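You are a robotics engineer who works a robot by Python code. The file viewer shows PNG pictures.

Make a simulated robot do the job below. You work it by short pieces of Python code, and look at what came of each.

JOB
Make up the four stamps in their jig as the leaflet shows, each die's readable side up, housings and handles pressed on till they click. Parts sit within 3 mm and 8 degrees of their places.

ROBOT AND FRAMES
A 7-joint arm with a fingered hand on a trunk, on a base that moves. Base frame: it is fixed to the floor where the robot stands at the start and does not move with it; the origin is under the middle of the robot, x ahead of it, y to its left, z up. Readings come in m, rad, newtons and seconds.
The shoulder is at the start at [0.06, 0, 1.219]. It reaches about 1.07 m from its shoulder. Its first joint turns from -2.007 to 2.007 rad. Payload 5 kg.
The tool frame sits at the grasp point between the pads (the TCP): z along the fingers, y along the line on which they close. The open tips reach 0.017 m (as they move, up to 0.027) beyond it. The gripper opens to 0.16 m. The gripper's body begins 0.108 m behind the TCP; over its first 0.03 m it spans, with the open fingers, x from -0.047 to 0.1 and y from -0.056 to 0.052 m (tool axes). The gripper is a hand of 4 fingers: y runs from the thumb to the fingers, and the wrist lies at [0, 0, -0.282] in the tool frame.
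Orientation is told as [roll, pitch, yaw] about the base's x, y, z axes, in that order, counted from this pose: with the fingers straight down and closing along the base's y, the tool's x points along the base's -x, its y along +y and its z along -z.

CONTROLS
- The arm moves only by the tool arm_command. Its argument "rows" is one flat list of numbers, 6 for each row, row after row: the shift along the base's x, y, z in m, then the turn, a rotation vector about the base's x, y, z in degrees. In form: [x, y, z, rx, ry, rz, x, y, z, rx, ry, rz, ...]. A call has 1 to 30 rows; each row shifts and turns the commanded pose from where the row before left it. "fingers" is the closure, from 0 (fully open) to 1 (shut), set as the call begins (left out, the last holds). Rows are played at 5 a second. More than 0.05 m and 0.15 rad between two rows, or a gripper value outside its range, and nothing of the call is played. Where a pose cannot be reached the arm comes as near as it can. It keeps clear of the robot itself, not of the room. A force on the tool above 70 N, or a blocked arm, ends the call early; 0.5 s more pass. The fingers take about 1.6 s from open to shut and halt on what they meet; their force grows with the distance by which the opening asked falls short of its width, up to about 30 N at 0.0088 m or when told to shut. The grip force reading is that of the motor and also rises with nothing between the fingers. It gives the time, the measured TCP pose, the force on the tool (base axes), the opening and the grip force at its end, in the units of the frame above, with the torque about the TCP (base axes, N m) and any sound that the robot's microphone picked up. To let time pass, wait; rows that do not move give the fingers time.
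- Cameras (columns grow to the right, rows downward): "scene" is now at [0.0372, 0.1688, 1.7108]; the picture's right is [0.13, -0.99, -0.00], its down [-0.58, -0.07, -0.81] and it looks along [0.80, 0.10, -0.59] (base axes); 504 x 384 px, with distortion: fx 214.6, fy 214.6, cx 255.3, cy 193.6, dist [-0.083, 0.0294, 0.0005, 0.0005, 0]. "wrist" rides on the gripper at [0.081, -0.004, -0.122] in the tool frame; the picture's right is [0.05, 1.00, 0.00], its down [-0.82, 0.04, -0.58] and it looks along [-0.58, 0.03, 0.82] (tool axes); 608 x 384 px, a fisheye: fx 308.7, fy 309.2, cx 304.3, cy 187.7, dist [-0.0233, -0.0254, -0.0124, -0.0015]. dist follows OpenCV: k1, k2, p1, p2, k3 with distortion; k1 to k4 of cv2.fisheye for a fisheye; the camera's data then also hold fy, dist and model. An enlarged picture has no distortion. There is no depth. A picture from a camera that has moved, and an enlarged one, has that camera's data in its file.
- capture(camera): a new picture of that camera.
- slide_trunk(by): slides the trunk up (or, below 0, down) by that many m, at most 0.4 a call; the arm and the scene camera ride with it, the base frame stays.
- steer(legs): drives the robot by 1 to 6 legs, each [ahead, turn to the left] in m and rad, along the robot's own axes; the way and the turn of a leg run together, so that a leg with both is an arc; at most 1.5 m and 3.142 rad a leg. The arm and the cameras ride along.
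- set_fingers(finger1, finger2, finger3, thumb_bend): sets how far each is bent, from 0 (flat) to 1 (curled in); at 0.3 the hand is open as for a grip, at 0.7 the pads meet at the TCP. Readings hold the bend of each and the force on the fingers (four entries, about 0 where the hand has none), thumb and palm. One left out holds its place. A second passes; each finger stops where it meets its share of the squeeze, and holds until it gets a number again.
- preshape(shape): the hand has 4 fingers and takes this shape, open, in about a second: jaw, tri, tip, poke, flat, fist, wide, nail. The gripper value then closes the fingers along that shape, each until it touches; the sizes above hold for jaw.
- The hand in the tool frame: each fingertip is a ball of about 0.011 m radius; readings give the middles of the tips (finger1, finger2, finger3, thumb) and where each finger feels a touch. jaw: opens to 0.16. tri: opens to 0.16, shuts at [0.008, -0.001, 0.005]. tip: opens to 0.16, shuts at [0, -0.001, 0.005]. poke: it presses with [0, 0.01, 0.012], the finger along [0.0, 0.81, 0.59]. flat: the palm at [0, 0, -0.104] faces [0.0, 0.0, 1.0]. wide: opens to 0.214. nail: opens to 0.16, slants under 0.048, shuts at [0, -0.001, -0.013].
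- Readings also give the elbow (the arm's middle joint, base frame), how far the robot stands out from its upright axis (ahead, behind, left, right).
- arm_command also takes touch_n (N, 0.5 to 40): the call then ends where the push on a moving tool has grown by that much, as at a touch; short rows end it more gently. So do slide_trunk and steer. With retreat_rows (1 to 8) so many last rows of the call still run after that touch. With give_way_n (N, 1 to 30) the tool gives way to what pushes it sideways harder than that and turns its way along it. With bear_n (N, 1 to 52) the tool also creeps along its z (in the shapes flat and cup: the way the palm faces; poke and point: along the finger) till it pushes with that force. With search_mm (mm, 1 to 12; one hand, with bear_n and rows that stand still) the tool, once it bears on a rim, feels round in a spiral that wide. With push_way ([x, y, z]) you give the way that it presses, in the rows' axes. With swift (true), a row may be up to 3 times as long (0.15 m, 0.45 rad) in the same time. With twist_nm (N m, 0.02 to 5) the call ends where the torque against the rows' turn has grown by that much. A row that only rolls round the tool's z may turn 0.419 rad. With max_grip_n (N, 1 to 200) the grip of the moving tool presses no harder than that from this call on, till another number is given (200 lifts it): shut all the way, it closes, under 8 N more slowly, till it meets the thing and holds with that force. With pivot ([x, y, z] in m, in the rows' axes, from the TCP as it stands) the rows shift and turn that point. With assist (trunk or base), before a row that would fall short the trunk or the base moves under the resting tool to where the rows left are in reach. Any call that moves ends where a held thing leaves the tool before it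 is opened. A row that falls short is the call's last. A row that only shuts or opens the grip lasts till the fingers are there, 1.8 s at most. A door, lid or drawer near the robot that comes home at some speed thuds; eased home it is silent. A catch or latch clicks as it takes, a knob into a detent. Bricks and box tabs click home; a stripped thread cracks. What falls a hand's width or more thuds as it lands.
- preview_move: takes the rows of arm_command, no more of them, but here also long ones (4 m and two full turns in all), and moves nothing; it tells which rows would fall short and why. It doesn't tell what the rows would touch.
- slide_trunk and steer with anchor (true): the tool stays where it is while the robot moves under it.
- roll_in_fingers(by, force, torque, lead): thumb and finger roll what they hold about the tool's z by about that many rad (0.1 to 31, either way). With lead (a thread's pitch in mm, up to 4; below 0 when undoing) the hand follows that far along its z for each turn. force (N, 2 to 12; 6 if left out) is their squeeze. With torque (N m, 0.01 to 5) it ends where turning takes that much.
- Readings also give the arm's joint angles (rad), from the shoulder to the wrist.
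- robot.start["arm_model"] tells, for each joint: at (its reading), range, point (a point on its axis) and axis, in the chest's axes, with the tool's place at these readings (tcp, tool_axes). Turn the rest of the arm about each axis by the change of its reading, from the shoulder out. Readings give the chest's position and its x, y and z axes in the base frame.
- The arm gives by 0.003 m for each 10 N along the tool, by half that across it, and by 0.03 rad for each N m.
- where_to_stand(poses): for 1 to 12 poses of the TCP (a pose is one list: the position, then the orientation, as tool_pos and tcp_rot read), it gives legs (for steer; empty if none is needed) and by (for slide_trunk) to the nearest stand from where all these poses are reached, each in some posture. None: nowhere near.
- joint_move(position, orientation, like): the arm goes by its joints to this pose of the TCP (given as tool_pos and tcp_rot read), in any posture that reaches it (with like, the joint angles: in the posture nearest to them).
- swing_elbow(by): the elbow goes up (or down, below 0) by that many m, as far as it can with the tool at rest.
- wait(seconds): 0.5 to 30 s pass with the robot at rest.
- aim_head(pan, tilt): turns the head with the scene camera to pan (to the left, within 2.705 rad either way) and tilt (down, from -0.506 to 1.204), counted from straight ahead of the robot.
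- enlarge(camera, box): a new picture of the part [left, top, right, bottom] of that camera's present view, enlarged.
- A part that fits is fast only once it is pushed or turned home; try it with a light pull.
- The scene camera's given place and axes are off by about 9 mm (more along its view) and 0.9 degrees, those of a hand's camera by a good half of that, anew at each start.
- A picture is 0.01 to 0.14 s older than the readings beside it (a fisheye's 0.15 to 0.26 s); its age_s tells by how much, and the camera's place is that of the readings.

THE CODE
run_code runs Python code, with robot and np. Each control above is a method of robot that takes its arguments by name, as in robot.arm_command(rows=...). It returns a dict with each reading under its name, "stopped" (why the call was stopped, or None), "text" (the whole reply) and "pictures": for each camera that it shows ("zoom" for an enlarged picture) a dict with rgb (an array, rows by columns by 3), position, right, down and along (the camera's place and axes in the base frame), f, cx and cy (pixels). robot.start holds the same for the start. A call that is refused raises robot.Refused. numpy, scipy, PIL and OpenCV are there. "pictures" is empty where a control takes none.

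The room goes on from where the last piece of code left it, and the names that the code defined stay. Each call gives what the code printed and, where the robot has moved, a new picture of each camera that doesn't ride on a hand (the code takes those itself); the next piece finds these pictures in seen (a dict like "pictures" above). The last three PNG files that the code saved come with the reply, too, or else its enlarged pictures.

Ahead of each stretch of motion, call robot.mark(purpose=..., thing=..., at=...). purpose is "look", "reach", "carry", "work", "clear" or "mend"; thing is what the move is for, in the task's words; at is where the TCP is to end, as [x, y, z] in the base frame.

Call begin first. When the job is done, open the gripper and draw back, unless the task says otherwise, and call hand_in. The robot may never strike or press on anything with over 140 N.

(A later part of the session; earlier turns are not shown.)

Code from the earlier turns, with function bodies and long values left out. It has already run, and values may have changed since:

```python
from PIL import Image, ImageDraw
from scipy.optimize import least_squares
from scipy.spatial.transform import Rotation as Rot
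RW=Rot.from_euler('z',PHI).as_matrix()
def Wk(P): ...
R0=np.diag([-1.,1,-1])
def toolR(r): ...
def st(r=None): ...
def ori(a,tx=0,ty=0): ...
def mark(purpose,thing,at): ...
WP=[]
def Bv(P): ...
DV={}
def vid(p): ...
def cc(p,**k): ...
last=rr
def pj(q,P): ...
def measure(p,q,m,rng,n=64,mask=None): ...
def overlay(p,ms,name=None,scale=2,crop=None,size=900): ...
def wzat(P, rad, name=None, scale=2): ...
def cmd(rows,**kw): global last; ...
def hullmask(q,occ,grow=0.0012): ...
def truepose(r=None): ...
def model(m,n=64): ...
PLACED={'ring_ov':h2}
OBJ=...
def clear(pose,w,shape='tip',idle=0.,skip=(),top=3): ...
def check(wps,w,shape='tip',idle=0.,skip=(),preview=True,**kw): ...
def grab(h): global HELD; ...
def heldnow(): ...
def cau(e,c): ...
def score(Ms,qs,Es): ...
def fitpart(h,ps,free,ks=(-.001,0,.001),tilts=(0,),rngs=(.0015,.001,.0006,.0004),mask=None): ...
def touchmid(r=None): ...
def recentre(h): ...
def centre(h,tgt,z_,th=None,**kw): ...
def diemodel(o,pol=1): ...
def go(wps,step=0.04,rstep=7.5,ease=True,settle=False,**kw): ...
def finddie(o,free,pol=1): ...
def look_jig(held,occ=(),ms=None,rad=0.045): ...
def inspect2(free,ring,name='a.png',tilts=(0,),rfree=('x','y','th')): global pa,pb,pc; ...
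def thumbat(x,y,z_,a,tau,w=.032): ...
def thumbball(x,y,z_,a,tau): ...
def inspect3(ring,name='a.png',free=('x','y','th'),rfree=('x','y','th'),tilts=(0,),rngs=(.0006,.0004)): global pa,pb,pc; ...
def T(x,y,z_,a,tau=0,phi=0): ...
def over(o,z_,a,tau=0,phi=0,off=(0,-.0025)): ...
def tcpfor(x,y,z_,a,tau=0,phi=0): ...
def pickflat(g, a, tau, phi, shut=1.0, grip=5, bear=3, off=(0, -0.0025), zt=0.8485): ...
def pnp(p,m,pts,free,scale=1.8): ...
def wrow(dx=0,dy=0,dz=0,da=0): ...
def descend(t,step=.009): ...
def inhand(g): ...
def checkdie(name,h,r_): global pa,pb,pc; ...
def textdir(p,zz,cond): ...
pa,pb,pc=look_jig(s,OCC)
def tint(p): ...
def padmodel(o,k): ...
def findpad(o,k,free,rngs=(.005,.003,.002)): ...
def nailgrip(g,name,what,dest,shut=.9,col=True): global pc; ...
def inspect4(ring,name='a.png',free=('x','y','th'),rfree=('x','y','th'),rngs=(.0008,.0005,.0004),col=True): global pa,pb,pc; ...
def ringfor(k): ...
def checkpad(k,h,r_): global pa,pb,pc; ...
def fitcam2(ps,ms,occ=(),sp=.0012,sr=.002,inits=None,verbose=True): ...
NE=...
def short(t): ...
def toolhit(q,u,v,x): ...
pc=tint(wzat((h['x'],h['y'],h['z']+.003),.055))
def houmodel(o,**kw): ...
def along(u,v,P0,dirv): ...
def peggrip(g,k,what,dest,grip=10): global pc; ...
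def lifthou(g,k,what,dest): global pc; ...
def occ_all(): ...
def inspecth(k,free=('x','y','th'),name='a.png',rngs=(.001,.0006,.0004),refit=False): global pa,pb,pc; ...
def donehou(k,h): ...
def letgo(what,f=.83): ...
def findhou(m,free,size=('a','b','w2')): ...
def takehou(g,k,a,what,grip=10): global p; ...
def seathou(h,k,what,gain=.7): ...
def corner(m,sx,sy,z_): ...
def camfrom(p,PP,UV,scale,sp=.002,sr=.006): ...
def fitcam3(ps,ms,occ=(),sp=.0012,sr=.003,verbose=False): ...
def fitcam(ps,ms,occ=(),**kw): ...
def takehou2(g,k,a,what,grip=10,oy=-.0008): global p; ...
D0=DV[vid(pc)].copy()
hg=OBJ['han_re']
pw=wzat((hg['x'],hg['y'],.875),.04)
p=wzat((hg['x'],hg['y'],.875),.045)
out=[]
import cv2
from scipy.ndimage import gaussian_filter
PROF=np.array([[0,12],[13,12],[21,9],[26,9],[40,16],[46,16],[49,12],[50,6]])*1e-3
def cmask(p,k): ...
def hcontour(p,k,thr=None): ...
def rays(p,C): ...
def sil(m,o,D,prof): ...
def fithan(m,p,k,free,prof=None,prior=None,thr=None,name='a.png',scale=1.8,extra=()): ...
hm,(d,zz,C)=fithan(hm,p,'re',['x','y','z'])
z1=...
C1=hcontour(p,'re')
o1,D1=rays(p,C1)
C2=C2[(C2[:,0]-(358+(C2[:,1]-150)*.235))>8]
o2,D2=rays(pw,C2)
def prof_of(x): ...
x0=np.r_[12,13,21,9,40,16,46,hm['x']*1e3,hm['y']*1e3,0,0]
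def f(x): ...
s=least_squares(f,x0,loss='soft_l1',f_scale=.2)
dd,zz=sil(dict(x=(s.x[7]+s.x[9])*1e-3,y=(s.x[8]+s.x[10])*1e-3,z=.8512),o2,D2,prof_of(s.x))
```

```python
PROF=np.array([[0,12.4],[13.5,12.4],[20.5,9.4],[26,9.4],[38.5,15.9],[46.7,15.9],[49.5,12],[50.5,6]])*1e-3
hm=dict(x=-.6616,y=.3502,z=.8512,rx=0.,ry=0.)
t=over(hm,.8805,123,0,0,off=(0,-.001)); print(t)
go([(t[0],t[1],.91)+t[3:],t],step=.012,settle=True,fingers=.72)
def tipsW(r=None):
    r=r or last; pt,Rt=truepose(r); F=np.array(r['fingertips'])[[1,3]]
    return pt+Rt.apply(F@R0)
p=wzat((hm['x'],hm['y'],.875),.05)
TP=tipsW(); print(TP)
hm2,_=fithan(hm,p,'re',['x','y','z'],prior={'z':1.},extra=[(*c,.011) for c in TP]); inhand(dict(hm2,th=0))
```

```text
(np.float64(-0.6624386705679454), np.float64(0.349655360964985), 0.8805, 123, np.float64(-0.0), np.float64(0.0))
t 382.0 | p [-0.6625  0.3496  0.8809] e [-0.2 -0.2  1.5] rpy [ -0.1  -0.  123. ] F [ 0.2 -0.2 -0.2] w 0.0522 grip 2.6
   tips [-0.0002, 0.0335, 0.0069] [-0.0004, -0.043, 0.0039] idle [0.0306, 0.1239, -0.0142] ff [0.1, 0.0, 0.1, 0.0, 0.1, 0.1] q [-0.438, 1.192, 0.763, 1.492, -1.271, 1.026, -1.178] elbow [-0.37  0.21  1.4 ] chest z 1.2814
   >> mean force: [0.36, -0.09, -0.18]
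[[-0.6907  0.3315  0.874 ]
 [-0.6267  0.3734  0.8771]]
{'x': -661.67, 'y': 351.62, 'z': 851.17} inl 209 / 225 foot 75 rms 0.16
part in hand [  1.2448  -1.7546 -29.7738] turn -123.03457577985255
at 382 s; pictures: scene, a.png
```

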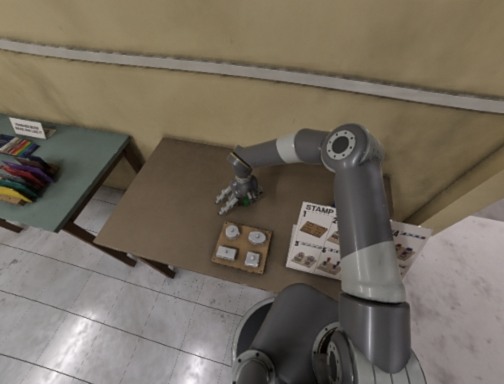

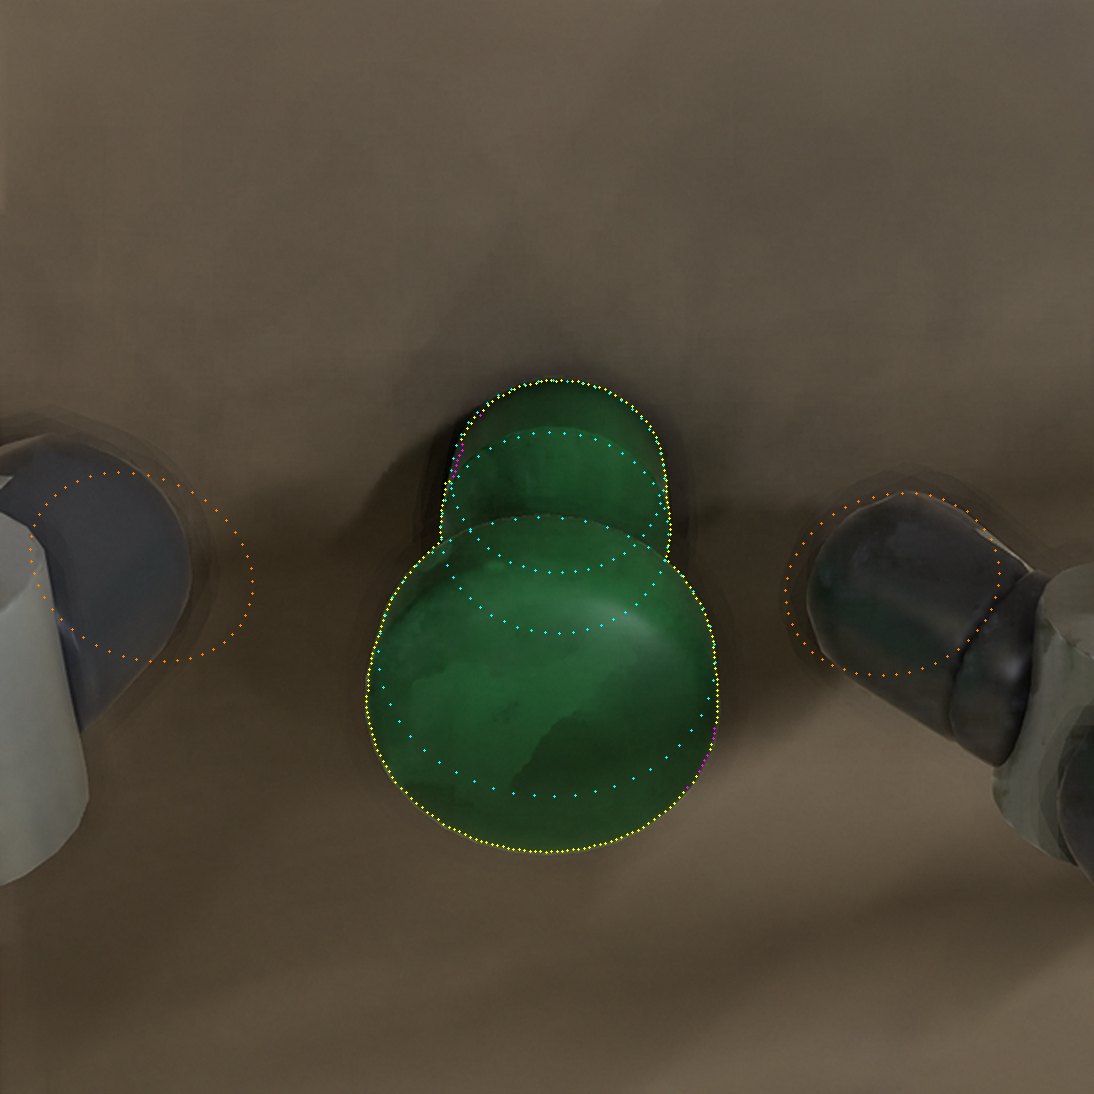

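```python
t=over(hm2,.8805,123,0,0,off=(0,-.001)); d=.8*(np.array(t[:2])-st()[0][:2]); print(d)
cmd([wrow(d[0],d[1],0)]+[[0]*6]*4,fingers=1.0,max_grip_n=7)
p=wzat((hm['x'],hm['y'],.875),.05)
TP=tipsW(); print(TP)
hm3,_=fithan(hm2,p,'re',['x','y','z','rx','ry'],prior={'z':.7},extra=[(*c,.011) for c in TP]); inhand(dict(hm3,th=0))
```

```text
[-0.      0.0012]
t 383.5 | p [-0.6626  0.3505  0.881 ] e [-0.3 -1.5  0.2] rpy [ -0.1  -0.  123.1] F [0.3 0.6 0.5] w 0.014 grip 5.2
   tips [0.0001, 0.0156, 0.0074] [-0.0004, -0.0243, 0.0037] idle [0.0299, 0.1197, -0.0097] ff [0.0, 1.6, 0.0, 0.0, 1.8, 0.1] q [-0.44, 1.194, 0.763, 1.487, -1.269, 1.028, -1.182] elbow [-0.38  0.22  1.4 ] chest z 1.2814
   >> mean force: [0.08, 0.07, 0.12]
   >> touch: [-, [0.0006, 0.0077, 0.005], -, [0.0005, -0.0133, 0.002]]
[[-0.6756  0.3419  0.8735]
 [-0.6424  0.3641  0.8773]]
{'x': -659.42, 'y': 352.64, 'z': 851.82, 'rx': 0.82, 'ry': 0.4} inl 170 / 318 foot 66 rms 0.2
part in hand [  0.1003  -3.7712 -29.1603] turn -123.05968413502289
at 384 s; pictures: scene, a.png
```

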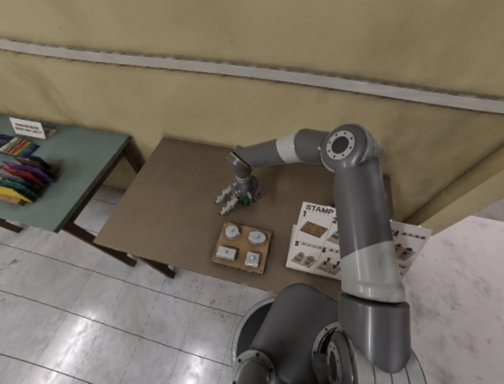

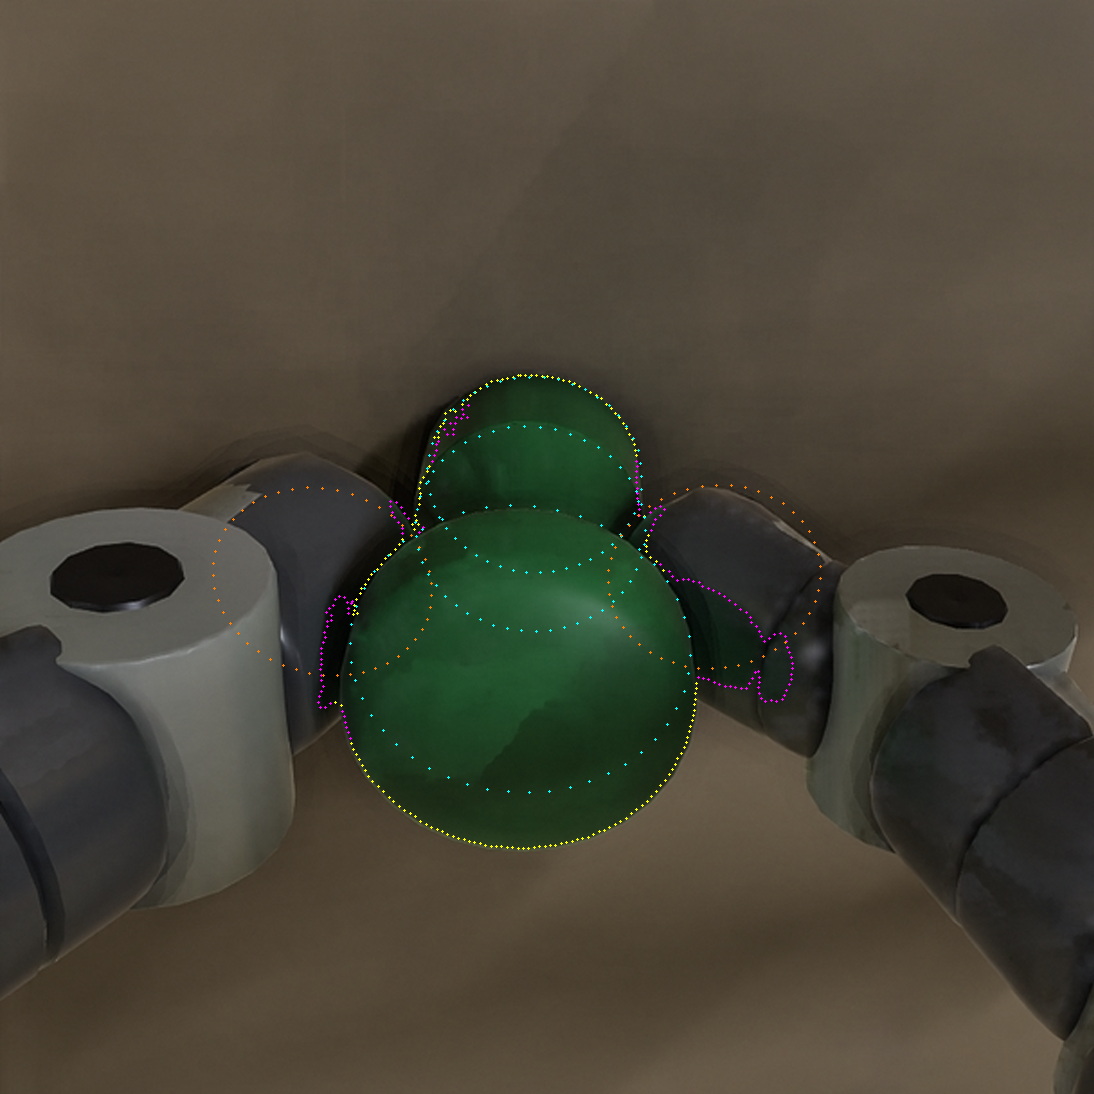

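```python
r=PLACED['hou_re']; grab(dict(hm3,th=0)); OBJ.pop('han_re')
mark('carry','green handle',(r['x'],r['y'],.922))
cmd([[0]*6,wrow(dz=.002),wrow(dz=.006),wrow(dz=.010),wrow(dz=.010),wrow(dz=.005),[0]*6],fingers=1.0,max_grip_n=16)
hn=heldnow(); p=wzat((hn['x'],hn['y'],hn['z']+.024),.05); TP=tipsW()
h,_=fithan(hn,p,'re',['x','y','z','rx','ry'],prior={'z':1.},thr=.42,extra=[(*c,.011) for c in TP]); inhand(h)
```

```text
in hand [  0.1003  -3.7712 -29.1603] [   0.7525    0.4999 -123.0573]
t 385.4 | p [-0.6627  0.3506  0.9141] e [-0.6  0.6  0.7] rpy [ -0.2  -0.  123.1] F [ 0.1 -0.9  0. ] w 0.016 grip 15.9
   tips [0.0002, 0.0133, 0.006] [0.0004, -0.0237, 0.0034] idle [0.0297, 0.0944, 0.0044] ff [0.1, 13.5, 0.0, 0.1, 13.3, 0.1] q [-0.424, 1.138, 0.784, 1.508, -1.241, 1.066, -1.213] elbow [-0.37  0.21  1.42] chest z 1.2814
   >> touch: [-, [0.0001, 0.0057, 0.004], -, [-0.0007, -0.0131, 0.0038]]
{'x': -658.14, 'y': 355.35, 'z': 883.01, 'rx': 2.16, 'ry': -3.65} inl 154 / 259 foot 46 rms 0.18
part in hand [  1.5121  -6.3404 -31.1357] turn -123.05939728511322
at 385 s; pictures: scene, a.png
```

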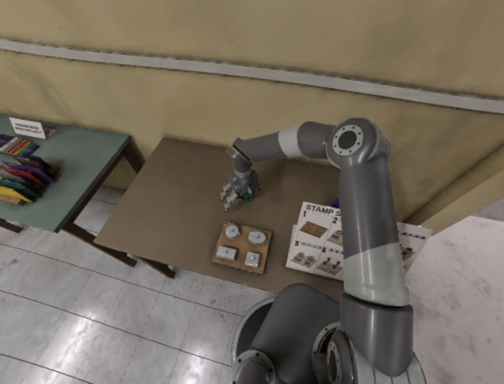

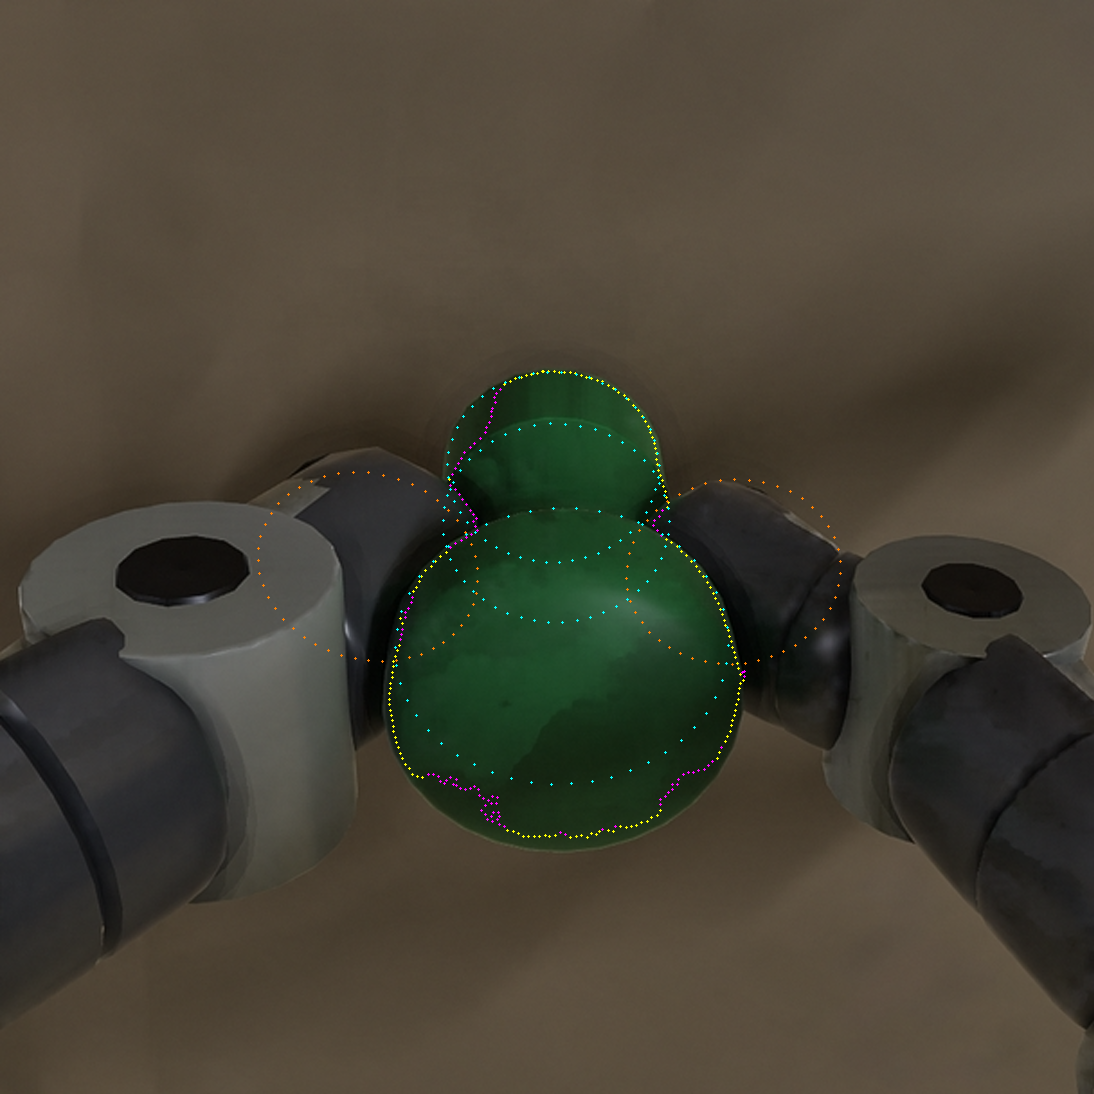

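```python
for thr in (.08,.2,.14):
    h,_=fithan(hn,p,'re',['x','y','z','rx','ry'],prior={'z':1.},thr=thr,extra=[(*c,.011) for c in TP]); inhand(h)
grab(h)
```

```text
{'x': -657.35, 'y': 353.66, 'z': 886.64, 'rx': 2.03, 'ry': -3.34} inl 168 / 280 foot 70 rms 0.19
part in hand [ -0.3277  -6.0852 -27.4973] turn -123.05939728511322
{'x': -657.64, 'y': 354.02, 'z': 886.03, 'rx': 2.22, 'ry': -3.31} inl 173 / 252 foot 66 rms 0.18
part in hand [  0.1269  -6.0412 -28.1089] turn -123.05939728511322
{'x': -657.48, 'y': 353.79, 'z': 886.48, 'rx': 2.23, 'ry': -3.18} inl 173 / 277 foot 70 rms 0.19
part in hand [ -0.148   -6.0499 -27.6642] turn -123.05939728511322
in hand [ -0.148   -6.0499 -27.6642] [   2.1455   -3.0572 -123.1168]
at 385 s; pictures: a.png
```

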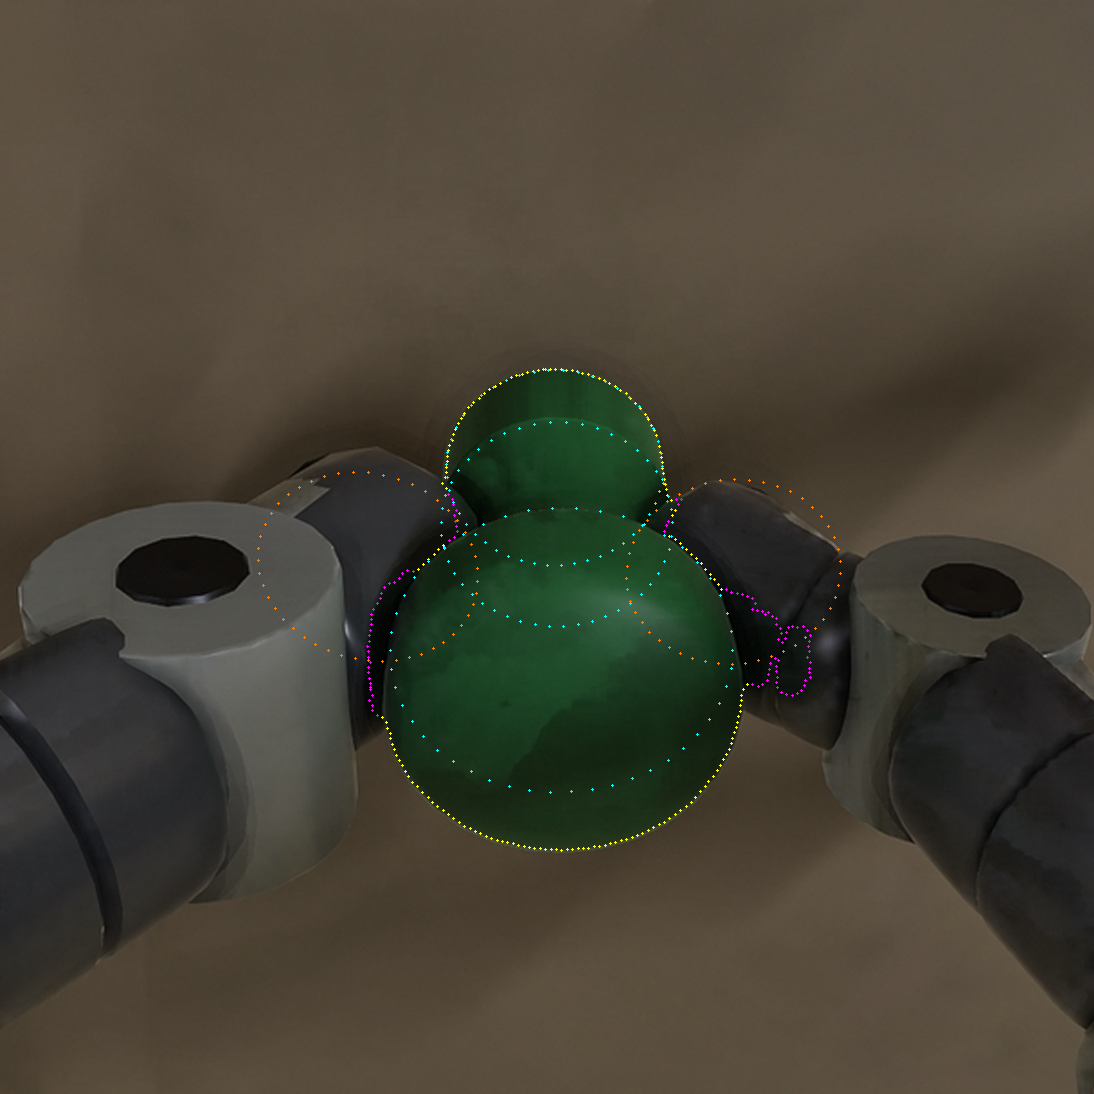

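```python
HELD['off'][2]=-.028; HELD['off'][0]=.0001
def upright(x,y,z_,a):
    R=HELD['R'].inv()
    for _ in range(3):
        zt=R.apply([0,0,1]); ax=np.cross([0,0,1],zt); s=np.linalg.norm(ax); tv=np.degrees(ax/max(s,1e-9)*np.arcsin(s))
        a0=(Rot.from_rotvec(-tv,degrees=True)*R).as_euler('xyz',degrees=True)[2]; R=Rot.from_euler('z',a-a0,degrees=True)*R
    zt=R.apply([0,0,1]); ax=np.cross([0,0,1],zt); s=np.linalg.norm(ax); tv=np.degrees(ax/max(s,1e-9)*np.arcsin(s))
    assert (ori(a,tv[0],tv[1]).inv()*R).magnitude()<1e-3
    c=np.array([x,y,z_])-R.apply(HELD['off']); return (*c,a,tv[0],tv[1])
t=upright(r['x']+.001,r['y']+.002,.911,123); print(t)
wps=[upright(-.662,.30,.918,123),upright(-.669,.19,.925,123),upright(r['x']+.001,r['y']+.010,.920,123),t]
check(wps,.016,'tip',.9,step=.035)
print(clear(upright(r['x'],r['y'],.892,123),.016,'tip',1,(),4))
go(wps,step=.035,settle=True)
def inspecthan(k,name='a.png',free=('x','y','rx','ry'),thr=.14):
    global pa,pb,pc,D0
    hn=heldnow(); r=PLACED['hou_'+k]
    occ=[dict(kind='e',x=hn['x'],y=hn['y'],z=hn['z'],th=0,a=.028,b=0,h=.03,rx=hn['rx'],ry=hn['ry']),dict(kind='e',x=hn['x'],y=hn['y'],z=hn['z']+.03,th=0,a=.036,b=0,h=.022,rx=0.,ry=0.)]
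    pb=wzat((r['x'],r['y'],.89),.10); pc=wzat((hn['x'],hn['y'],hn['z']+.010),.06)
    fitcam([pb,pc],NE,occ+occ_all()); hn=heldnow()
    r2=fitpart(r,[pc],['x','y']+(['th'] if k!='ro' else []),ks=(0,),rngs=(.0012,.0007,.0004)); overlay(pc,[r2,NE[['sq','re','ov','ro'].index(k)]],'b.png',scale=1.8)
    print('held',{k_:round(float(hn[k_])*1e3,2) for k_ in 'xyz'})
    h,_=fithan(hn,pc,k,list(free),prior={'z':1.},thr=thr,name=name,extra=[(r2['x'],r2['y'],.904,r['w2']/2)])
    print('offset to peg mm',round((r2['x']-h['x'])*1e3,2),round((r2['y']-h['y'])*1e3,2)); return h,r2
h,r2=inspecthan('re')
```

```text
(np.float64(-0.6775269143501377), np.float64(0.09707466766159376), np.float64(0.939334571273458), 123, np.float64(-2.1402375696991394), np.float64(3.0601871726961303))
10 rows; [('dpeg_re', (18.7, 'thumb', [-0.678, 0.097, 0.939, 123.0])), ('done_re', (27.5, 'thumb', [-0.678, 0.097, 0.939, 123.0])), ('dpeg_ro', (32.0, 'finger', [-0.672, 0.201, 0.953, 123.0])), ('ring_re', (38.0, 'thumb', [-0.678, 0.097, 0.939, 123.0]))]
every row is in reach
[(2.1, 'dpeg_re', 'thumb'), (8.5, 'done_re', 'thumb'), (19.0, 'ring_re', 'thumb'), (27.5, 'nest_re', 'thumb')]
t 388.0 | p [-0.6774  0.0976  0.9393] e [ 0.2  1.5 -0. ] rpy [  3.8   0.2 123. ] F [-0.3  0.3 -0.3] w 0.016 grip 16.5
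   tips [0.0002, 0.0133, 0.006] [0.0004, -0.0237, 0.0034] idle [0.0297, 0.0944, 0.0044] ff [0.0, 13.4, 0.1, 0.1, 13.4, 0.0] q [-0.49, 0.901, 0.897, 2.128, -1.325, 0.775, -0.494] elbow [-0.39  0.16  1.5 ] chest z 1.2815
   >> mean force: [0.28, 0.26, 0.17]
   >> touch: [-, [-0.0002, 0.0056, 0.0052], -, [-0.0002, -0.0134, 0.0039]]
cam dv mm [-0.15 -3.84 -0.25] mrad [-1.6 -1.  -0.2]
{'x': -674.99, 'y': 97.5, 'z': 877.25, 'th': -0.45, 'rx': -0.22, 'ry': 0.2} scores [40]
held {'x': -674.06, 'y': 96.06, 'z': 910.73}
{'x': -674.08, 'y': 96.0, 'rx': -0.32, 'ry': 0.08} inl 145 / 242 foot 56 rms 0.2
offset to peg mm -0.91 1.5
at 388 s; pictures: scene, b.png, a.png
```

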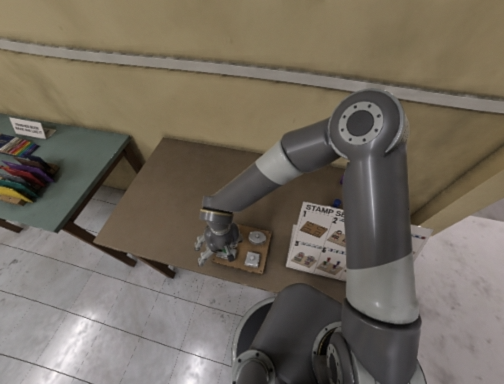

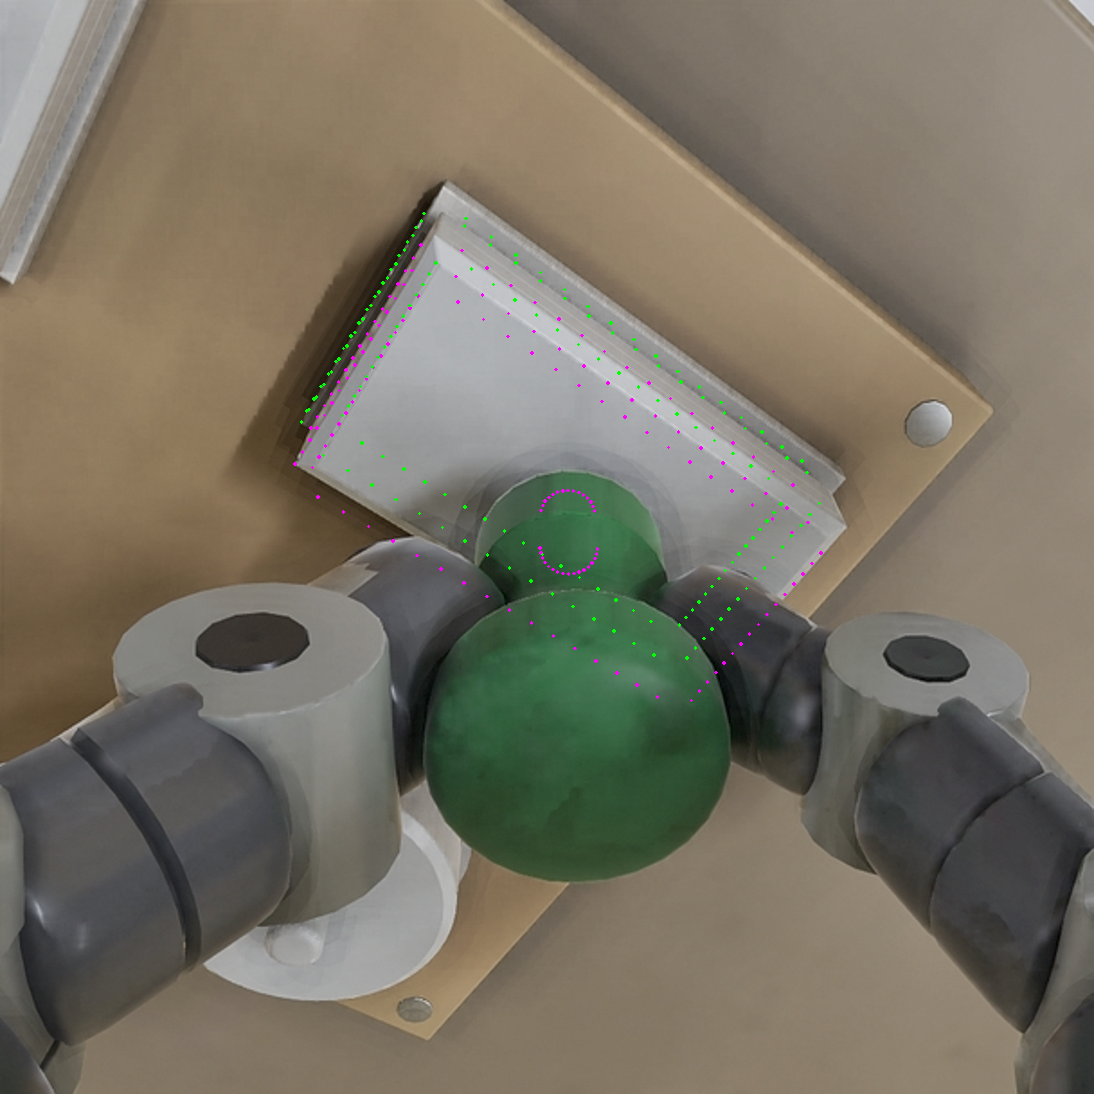

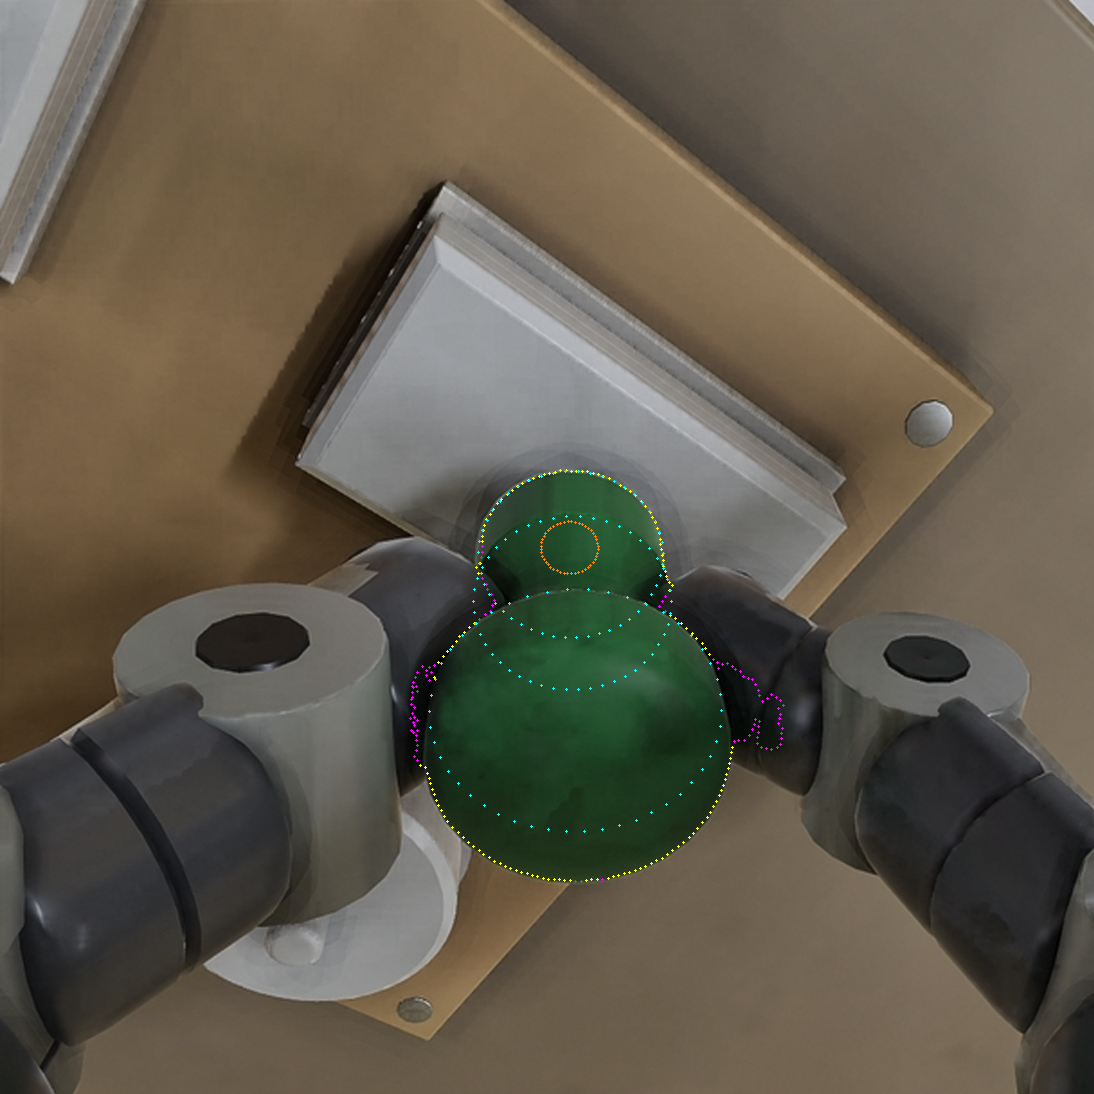

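```python
PP=np.array([corner(r,1,-1,.014),corner(r,1,1,.014),corner(r,-1,-1,.014),corner(NE[1],1,-1,.0049),corner(NE[1],-1,-1,.0049)])
UV=np.array([[431,241],[296,463],[846,526],[445,190],[845,479]])
D0=camfrom(pc,PP,UV,1.8).copy()
def fitcam4(ps,ms,occ=(),sp=.002,sr=.003,grid=(-.002,-.001,0,.001,.002),selfocc=None):
    v=vid(ps[0]); sc=np.r_[[sp]*3,[sr]*3]; E=[model(m) for m in ms]; tx=toolR(ps[0]['r'])[:,0]; ty=toolR(ps[0]['r'])[:,1]; d_=D0.copy()
    def run(dv,rngs):
        for rng in rngs:
            Ms=[]
            for p in ps:
                q=cc(p,dv=dv); mk_=hullmask(q,occ); mk2=hullmask(q,list(occ)+list(selfocc or []))
                Ms.append([measure(p,q,m,rng,mask=mk_ if 'w2' in m else mk2) for m in ms])
            def f(x):
                out=[]
                for p,Mp in zip(ps,Ms):
                    q=cc(p,dv=x*sc); ii_=[(e[k][0][ii],tg,nn,w) for e,M in zip(E,Mp) for k,ii,tg,nn,w in M if len(ii)]
                    if ii_:
                        P,tg,nn,w=[np.concatenate(c) for c in zip(*ii_)]; out.append(cau(((pj(q,P)-tg)*nn).sum(1),max(.7,rng*700))*w*0.5)
                return np.concatenate(out+[x-d_/sc])
            s=least_squares(f,dv/sc,max_nfev=6); dv=s.x*sc
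        return dv,score(Ms,[cc(p,dv=dv) for p in ps],E)-((s.x-d_/sc)**2).sum()
    C=[run(d_+np.r_[tx*k+ty*j,0,0,0],(.0009,.0005)) for k in grid for j in grid]; C.sort(key=lambda c:-c[1])
    C=[run(C[0][0]+np.r_[0,0,z_,0,0,0],(.0007,.0005,.0004)) for z_ in (-.001,0,.001)]+C[:1]
    dv,sc_=max(C,key=lambda c:c[1]); DV[v]=dv; print('cam dv mm',np.round(dv[:3]@RW*1e3,2),'mrad',np.round(dv[3:]@RW*1e3,1),round(sc_)); return dv
def inspecthan(k,name='a.png',free=('x','y','rx','ry'),thr=.14,new=True,grid=(-.002,-.001,0,.001,.002)):
    global pa,pb,pc,D0
    hn=heldnow(); r=PLACED['hou_'+k]; n=NE[['sq','re','ov','ro'].index(k)]
    occ=[dict(kind='e',x=hn['x'],y=hn['y'],z=hn['z'],th=0,a=.028,b=0,h=.03,rx=hn['rx'],ry=hn['ry']),dict(kind='e',x=hn['x'],y=hn['y'],z=hn['z']+.03,th=0,a=.036,b=0,h=.022,rx=0.,ry=0.)]
    occ+=[dict(v,rx=0.,ry=0.) for q_,v in OBJ.items() if q_.startswith('on_')]
    if new: pb=wzat((r['x'],r['y'],.89),.10); pc=wzat((hn['x'],hn['y'],hn['z']+.010),.06)
    D0=fitcam4([pc,pb],NE+[PLACED['hou_'+q_] for q_ in ('sq','re','ov','ro')],occ,selfocc=occ_all(),grid=grid).copy(); hn=heldnow()
    r2=fitpart(r,[pc],['x','y']+(['th'] if k!='ro' else []),ks=(0,),rngs=(.0008,.0006,.0004)); overlay(pc,[r2,n],'b.png',scale=1.8)
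    print('held',{k_:round(float(hn[k_])*1e3,2) for k_ in 'xyz'})
    h,_=fithan(hn,pc,k,list(free),prior={'z':1.},thr=thr,name=name,extra=[(r2['x'],r2['y'],.904,r['w2']/2)])
    print('offset to peg mm',round((r2['x']-h['x'])*1e3,2),round((r2['y']-h['y'])*1e3,2)); return h,r2
import time; t0=time.time()
h,r2=inspecthan('re',new=False,name=None); print(time.time()-t0)
```

```text
dv [-0.5  -2.13  0.09] [ 11.2 -12.9  -7.4] res [ 1.2 -1.4  0.8  1.2 -0.4  0.9 -1.3 -0.3 -0.4 -0.3]
cam dv mm [-0.78 -1.19 -1.92] mrad [  7.  -11.4  -3.7] 385
{'x': -674.93, 'y': 97.38, 'z': 877.25, 'th': -0.54, 'rx': -0.22, 'ry': 0.2} scores [59]
held {'x': -674.39, 'y': 98.94, 'z': 909.12}
{'x': -674.41, 'y': 98.88, 'rx': 0.18, 'ry': -0.51} inl 145 / 242 foot 56 rms 0.2
offset to peg mm -0.52 -1.5
17.192435264587402
at 388 s; pictures: b.png
```

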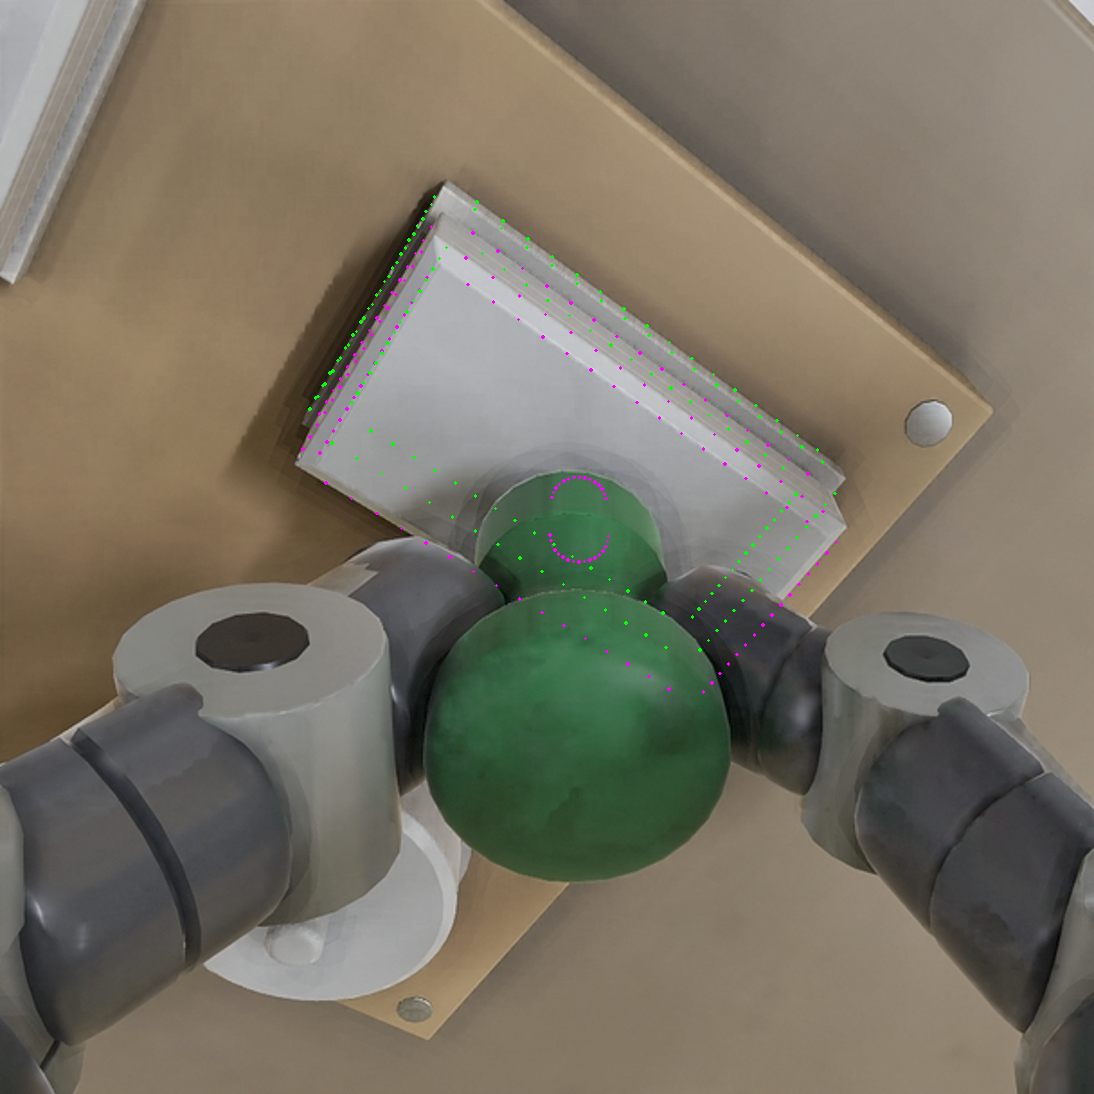

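```python
D0=np.r_[RW@np.array([-.0008,-.0015,-.0012]),RW@np.array([-.001,0,-.003])]
h,r2=inspecthan('re',new=False,name=None,grid=(-.001,0,.001))
r3=fitpart(r,[pc],['x','y','z','th'],ks=(0,),rngs=(.0008,.0006,.0004)); overlay(pb,NE+[PLACED['hou_'+q_] for q_ in ('sq','re','ov','ro')],'a.png',scale=2.2)
```

```text
cam dv mm [-0.25 -1.04 -0.94] mrad [ 0.  -3.4 -1.6] 487
{'x': -674.95, 'y': 97.44, 'z': 877.25, 'th': -0.55, 'rx': -0.22, 'ry': 0.2} scores [74]
held {'x': -674.08, 'y': 98.9, 'z': 910.05}
{'x': -674.1, 'y': 98.85, 'rx': -0.23, 'ry': -0.05} inl 145 / 242 foot 56 rms 0.2
offset to peg mm -0.85 -1.41
{'x': -674.89, 'y': 97.34, 'z': 877.71, 'th': -0.54, 'rx': -0.22, 'ry': 0.2} scores [77]
at 388 s; pictures: b.png, a.png
```

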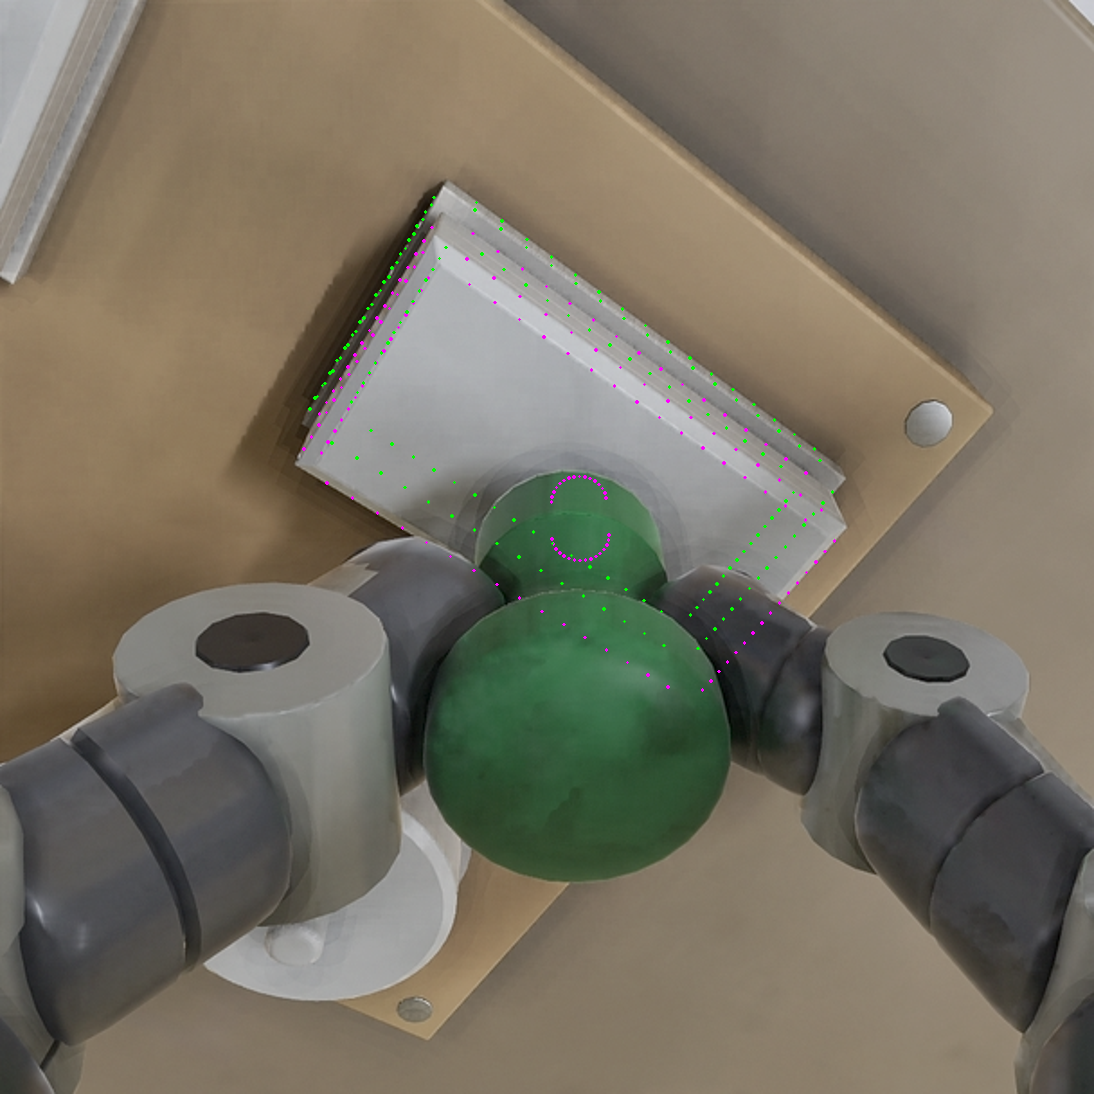

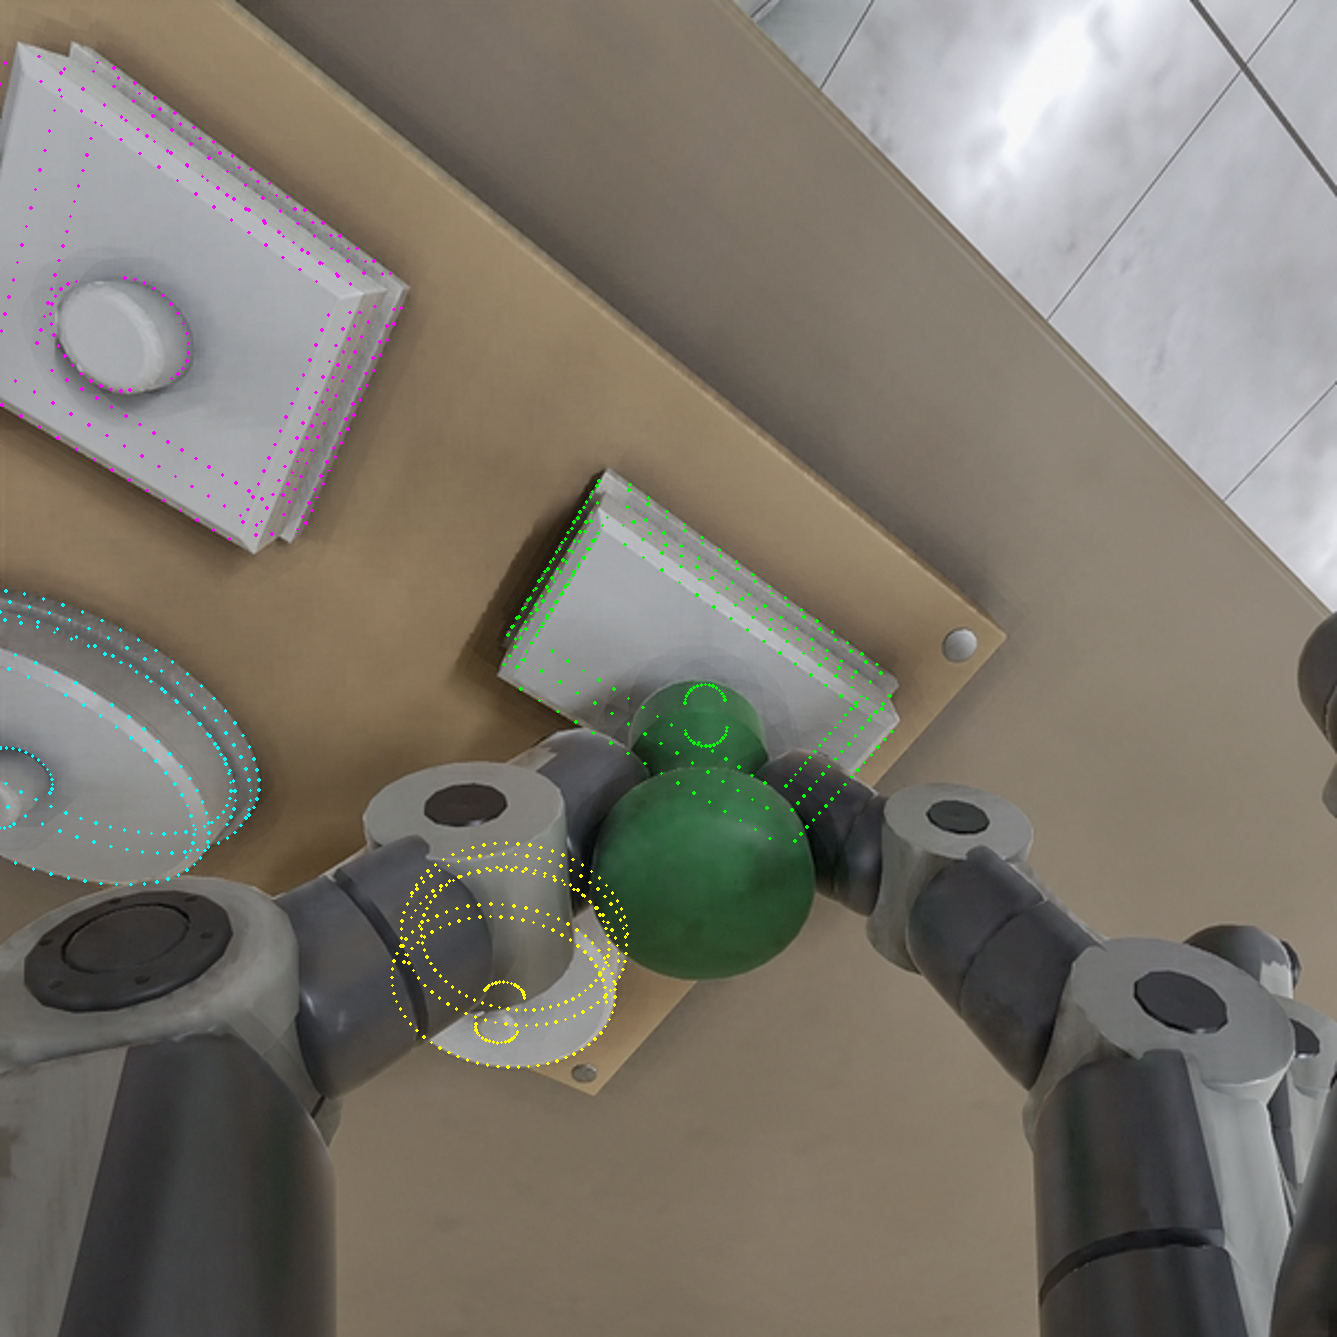

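```python
def lowerhan(h,r2,k,gain=.85):
    grab(h); d=gain*np.array([r2['x']-h['x'],r2['y']-h['y']])
    n=int((h['z']-.888)/.0018)
    cmd([wrow(d[0],d[1],-.001)]+[wrow(dz=-.0018)]*n,touch_n=2.5)
    return inspecthan(k,grid=(-.001,0,.001))
h,r2=lowerhan(h,r2,'re')
```

```text
in hand [  0.0661  -6.004  -28.0031] [   1.9778   -2.9471 -123.1126]
t 389.8 | p [-0.6784  0.096   0.9316] e [-0.5 -0.7 14.9] rpy [  3.8   0.2 123. ] F [-0.2 -0.9  0.2] w 0.016 grip 16.1
   tips [0.0004, 0.0131, 0.0053] [0.0004, -0.0237, 0.0034] idle [0.0297, 0.0944, 0.0044] ff [0.1, 13.6, 0.0, 0.0, 13.7, 0.0] q [-0.504, 0.911, 0.88, 2.129, -1.339, 0.761, -0.471] elbow [-0.39  0.16  1.5 ] chest z 1.2815
   >> touch: [-, [-0.0006, 0.0059, 0.0051], -, [-0.0003, -0.0134, 0.0041]]
   >> stopped in row 6: the force on the tool changed by as much as was asked; the commanded pose now lies on the row's line, as far along as the tool got
cam dv mm [-0.35 -1.67 -0.43] mrad [-0.2 -1.6 -2.2] 472
{'x': -674.99, 'y': 97.41, 'z': 877.25, 'th': -0.51, 'rx': -0.22, 'ry': 0.2} scores [74]
held {'x': -675.25, 'y': 96.54, 'z': 902.82}
{'x': -675.45, 'y': 96.95, 'rx': 0.5, 'ry': 0.5} inl 141 / 239 foot 56 rms 0.18
offset to peg mm 0.46 0.46
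at 390 s; pictures: scene, b.png, a.png
```

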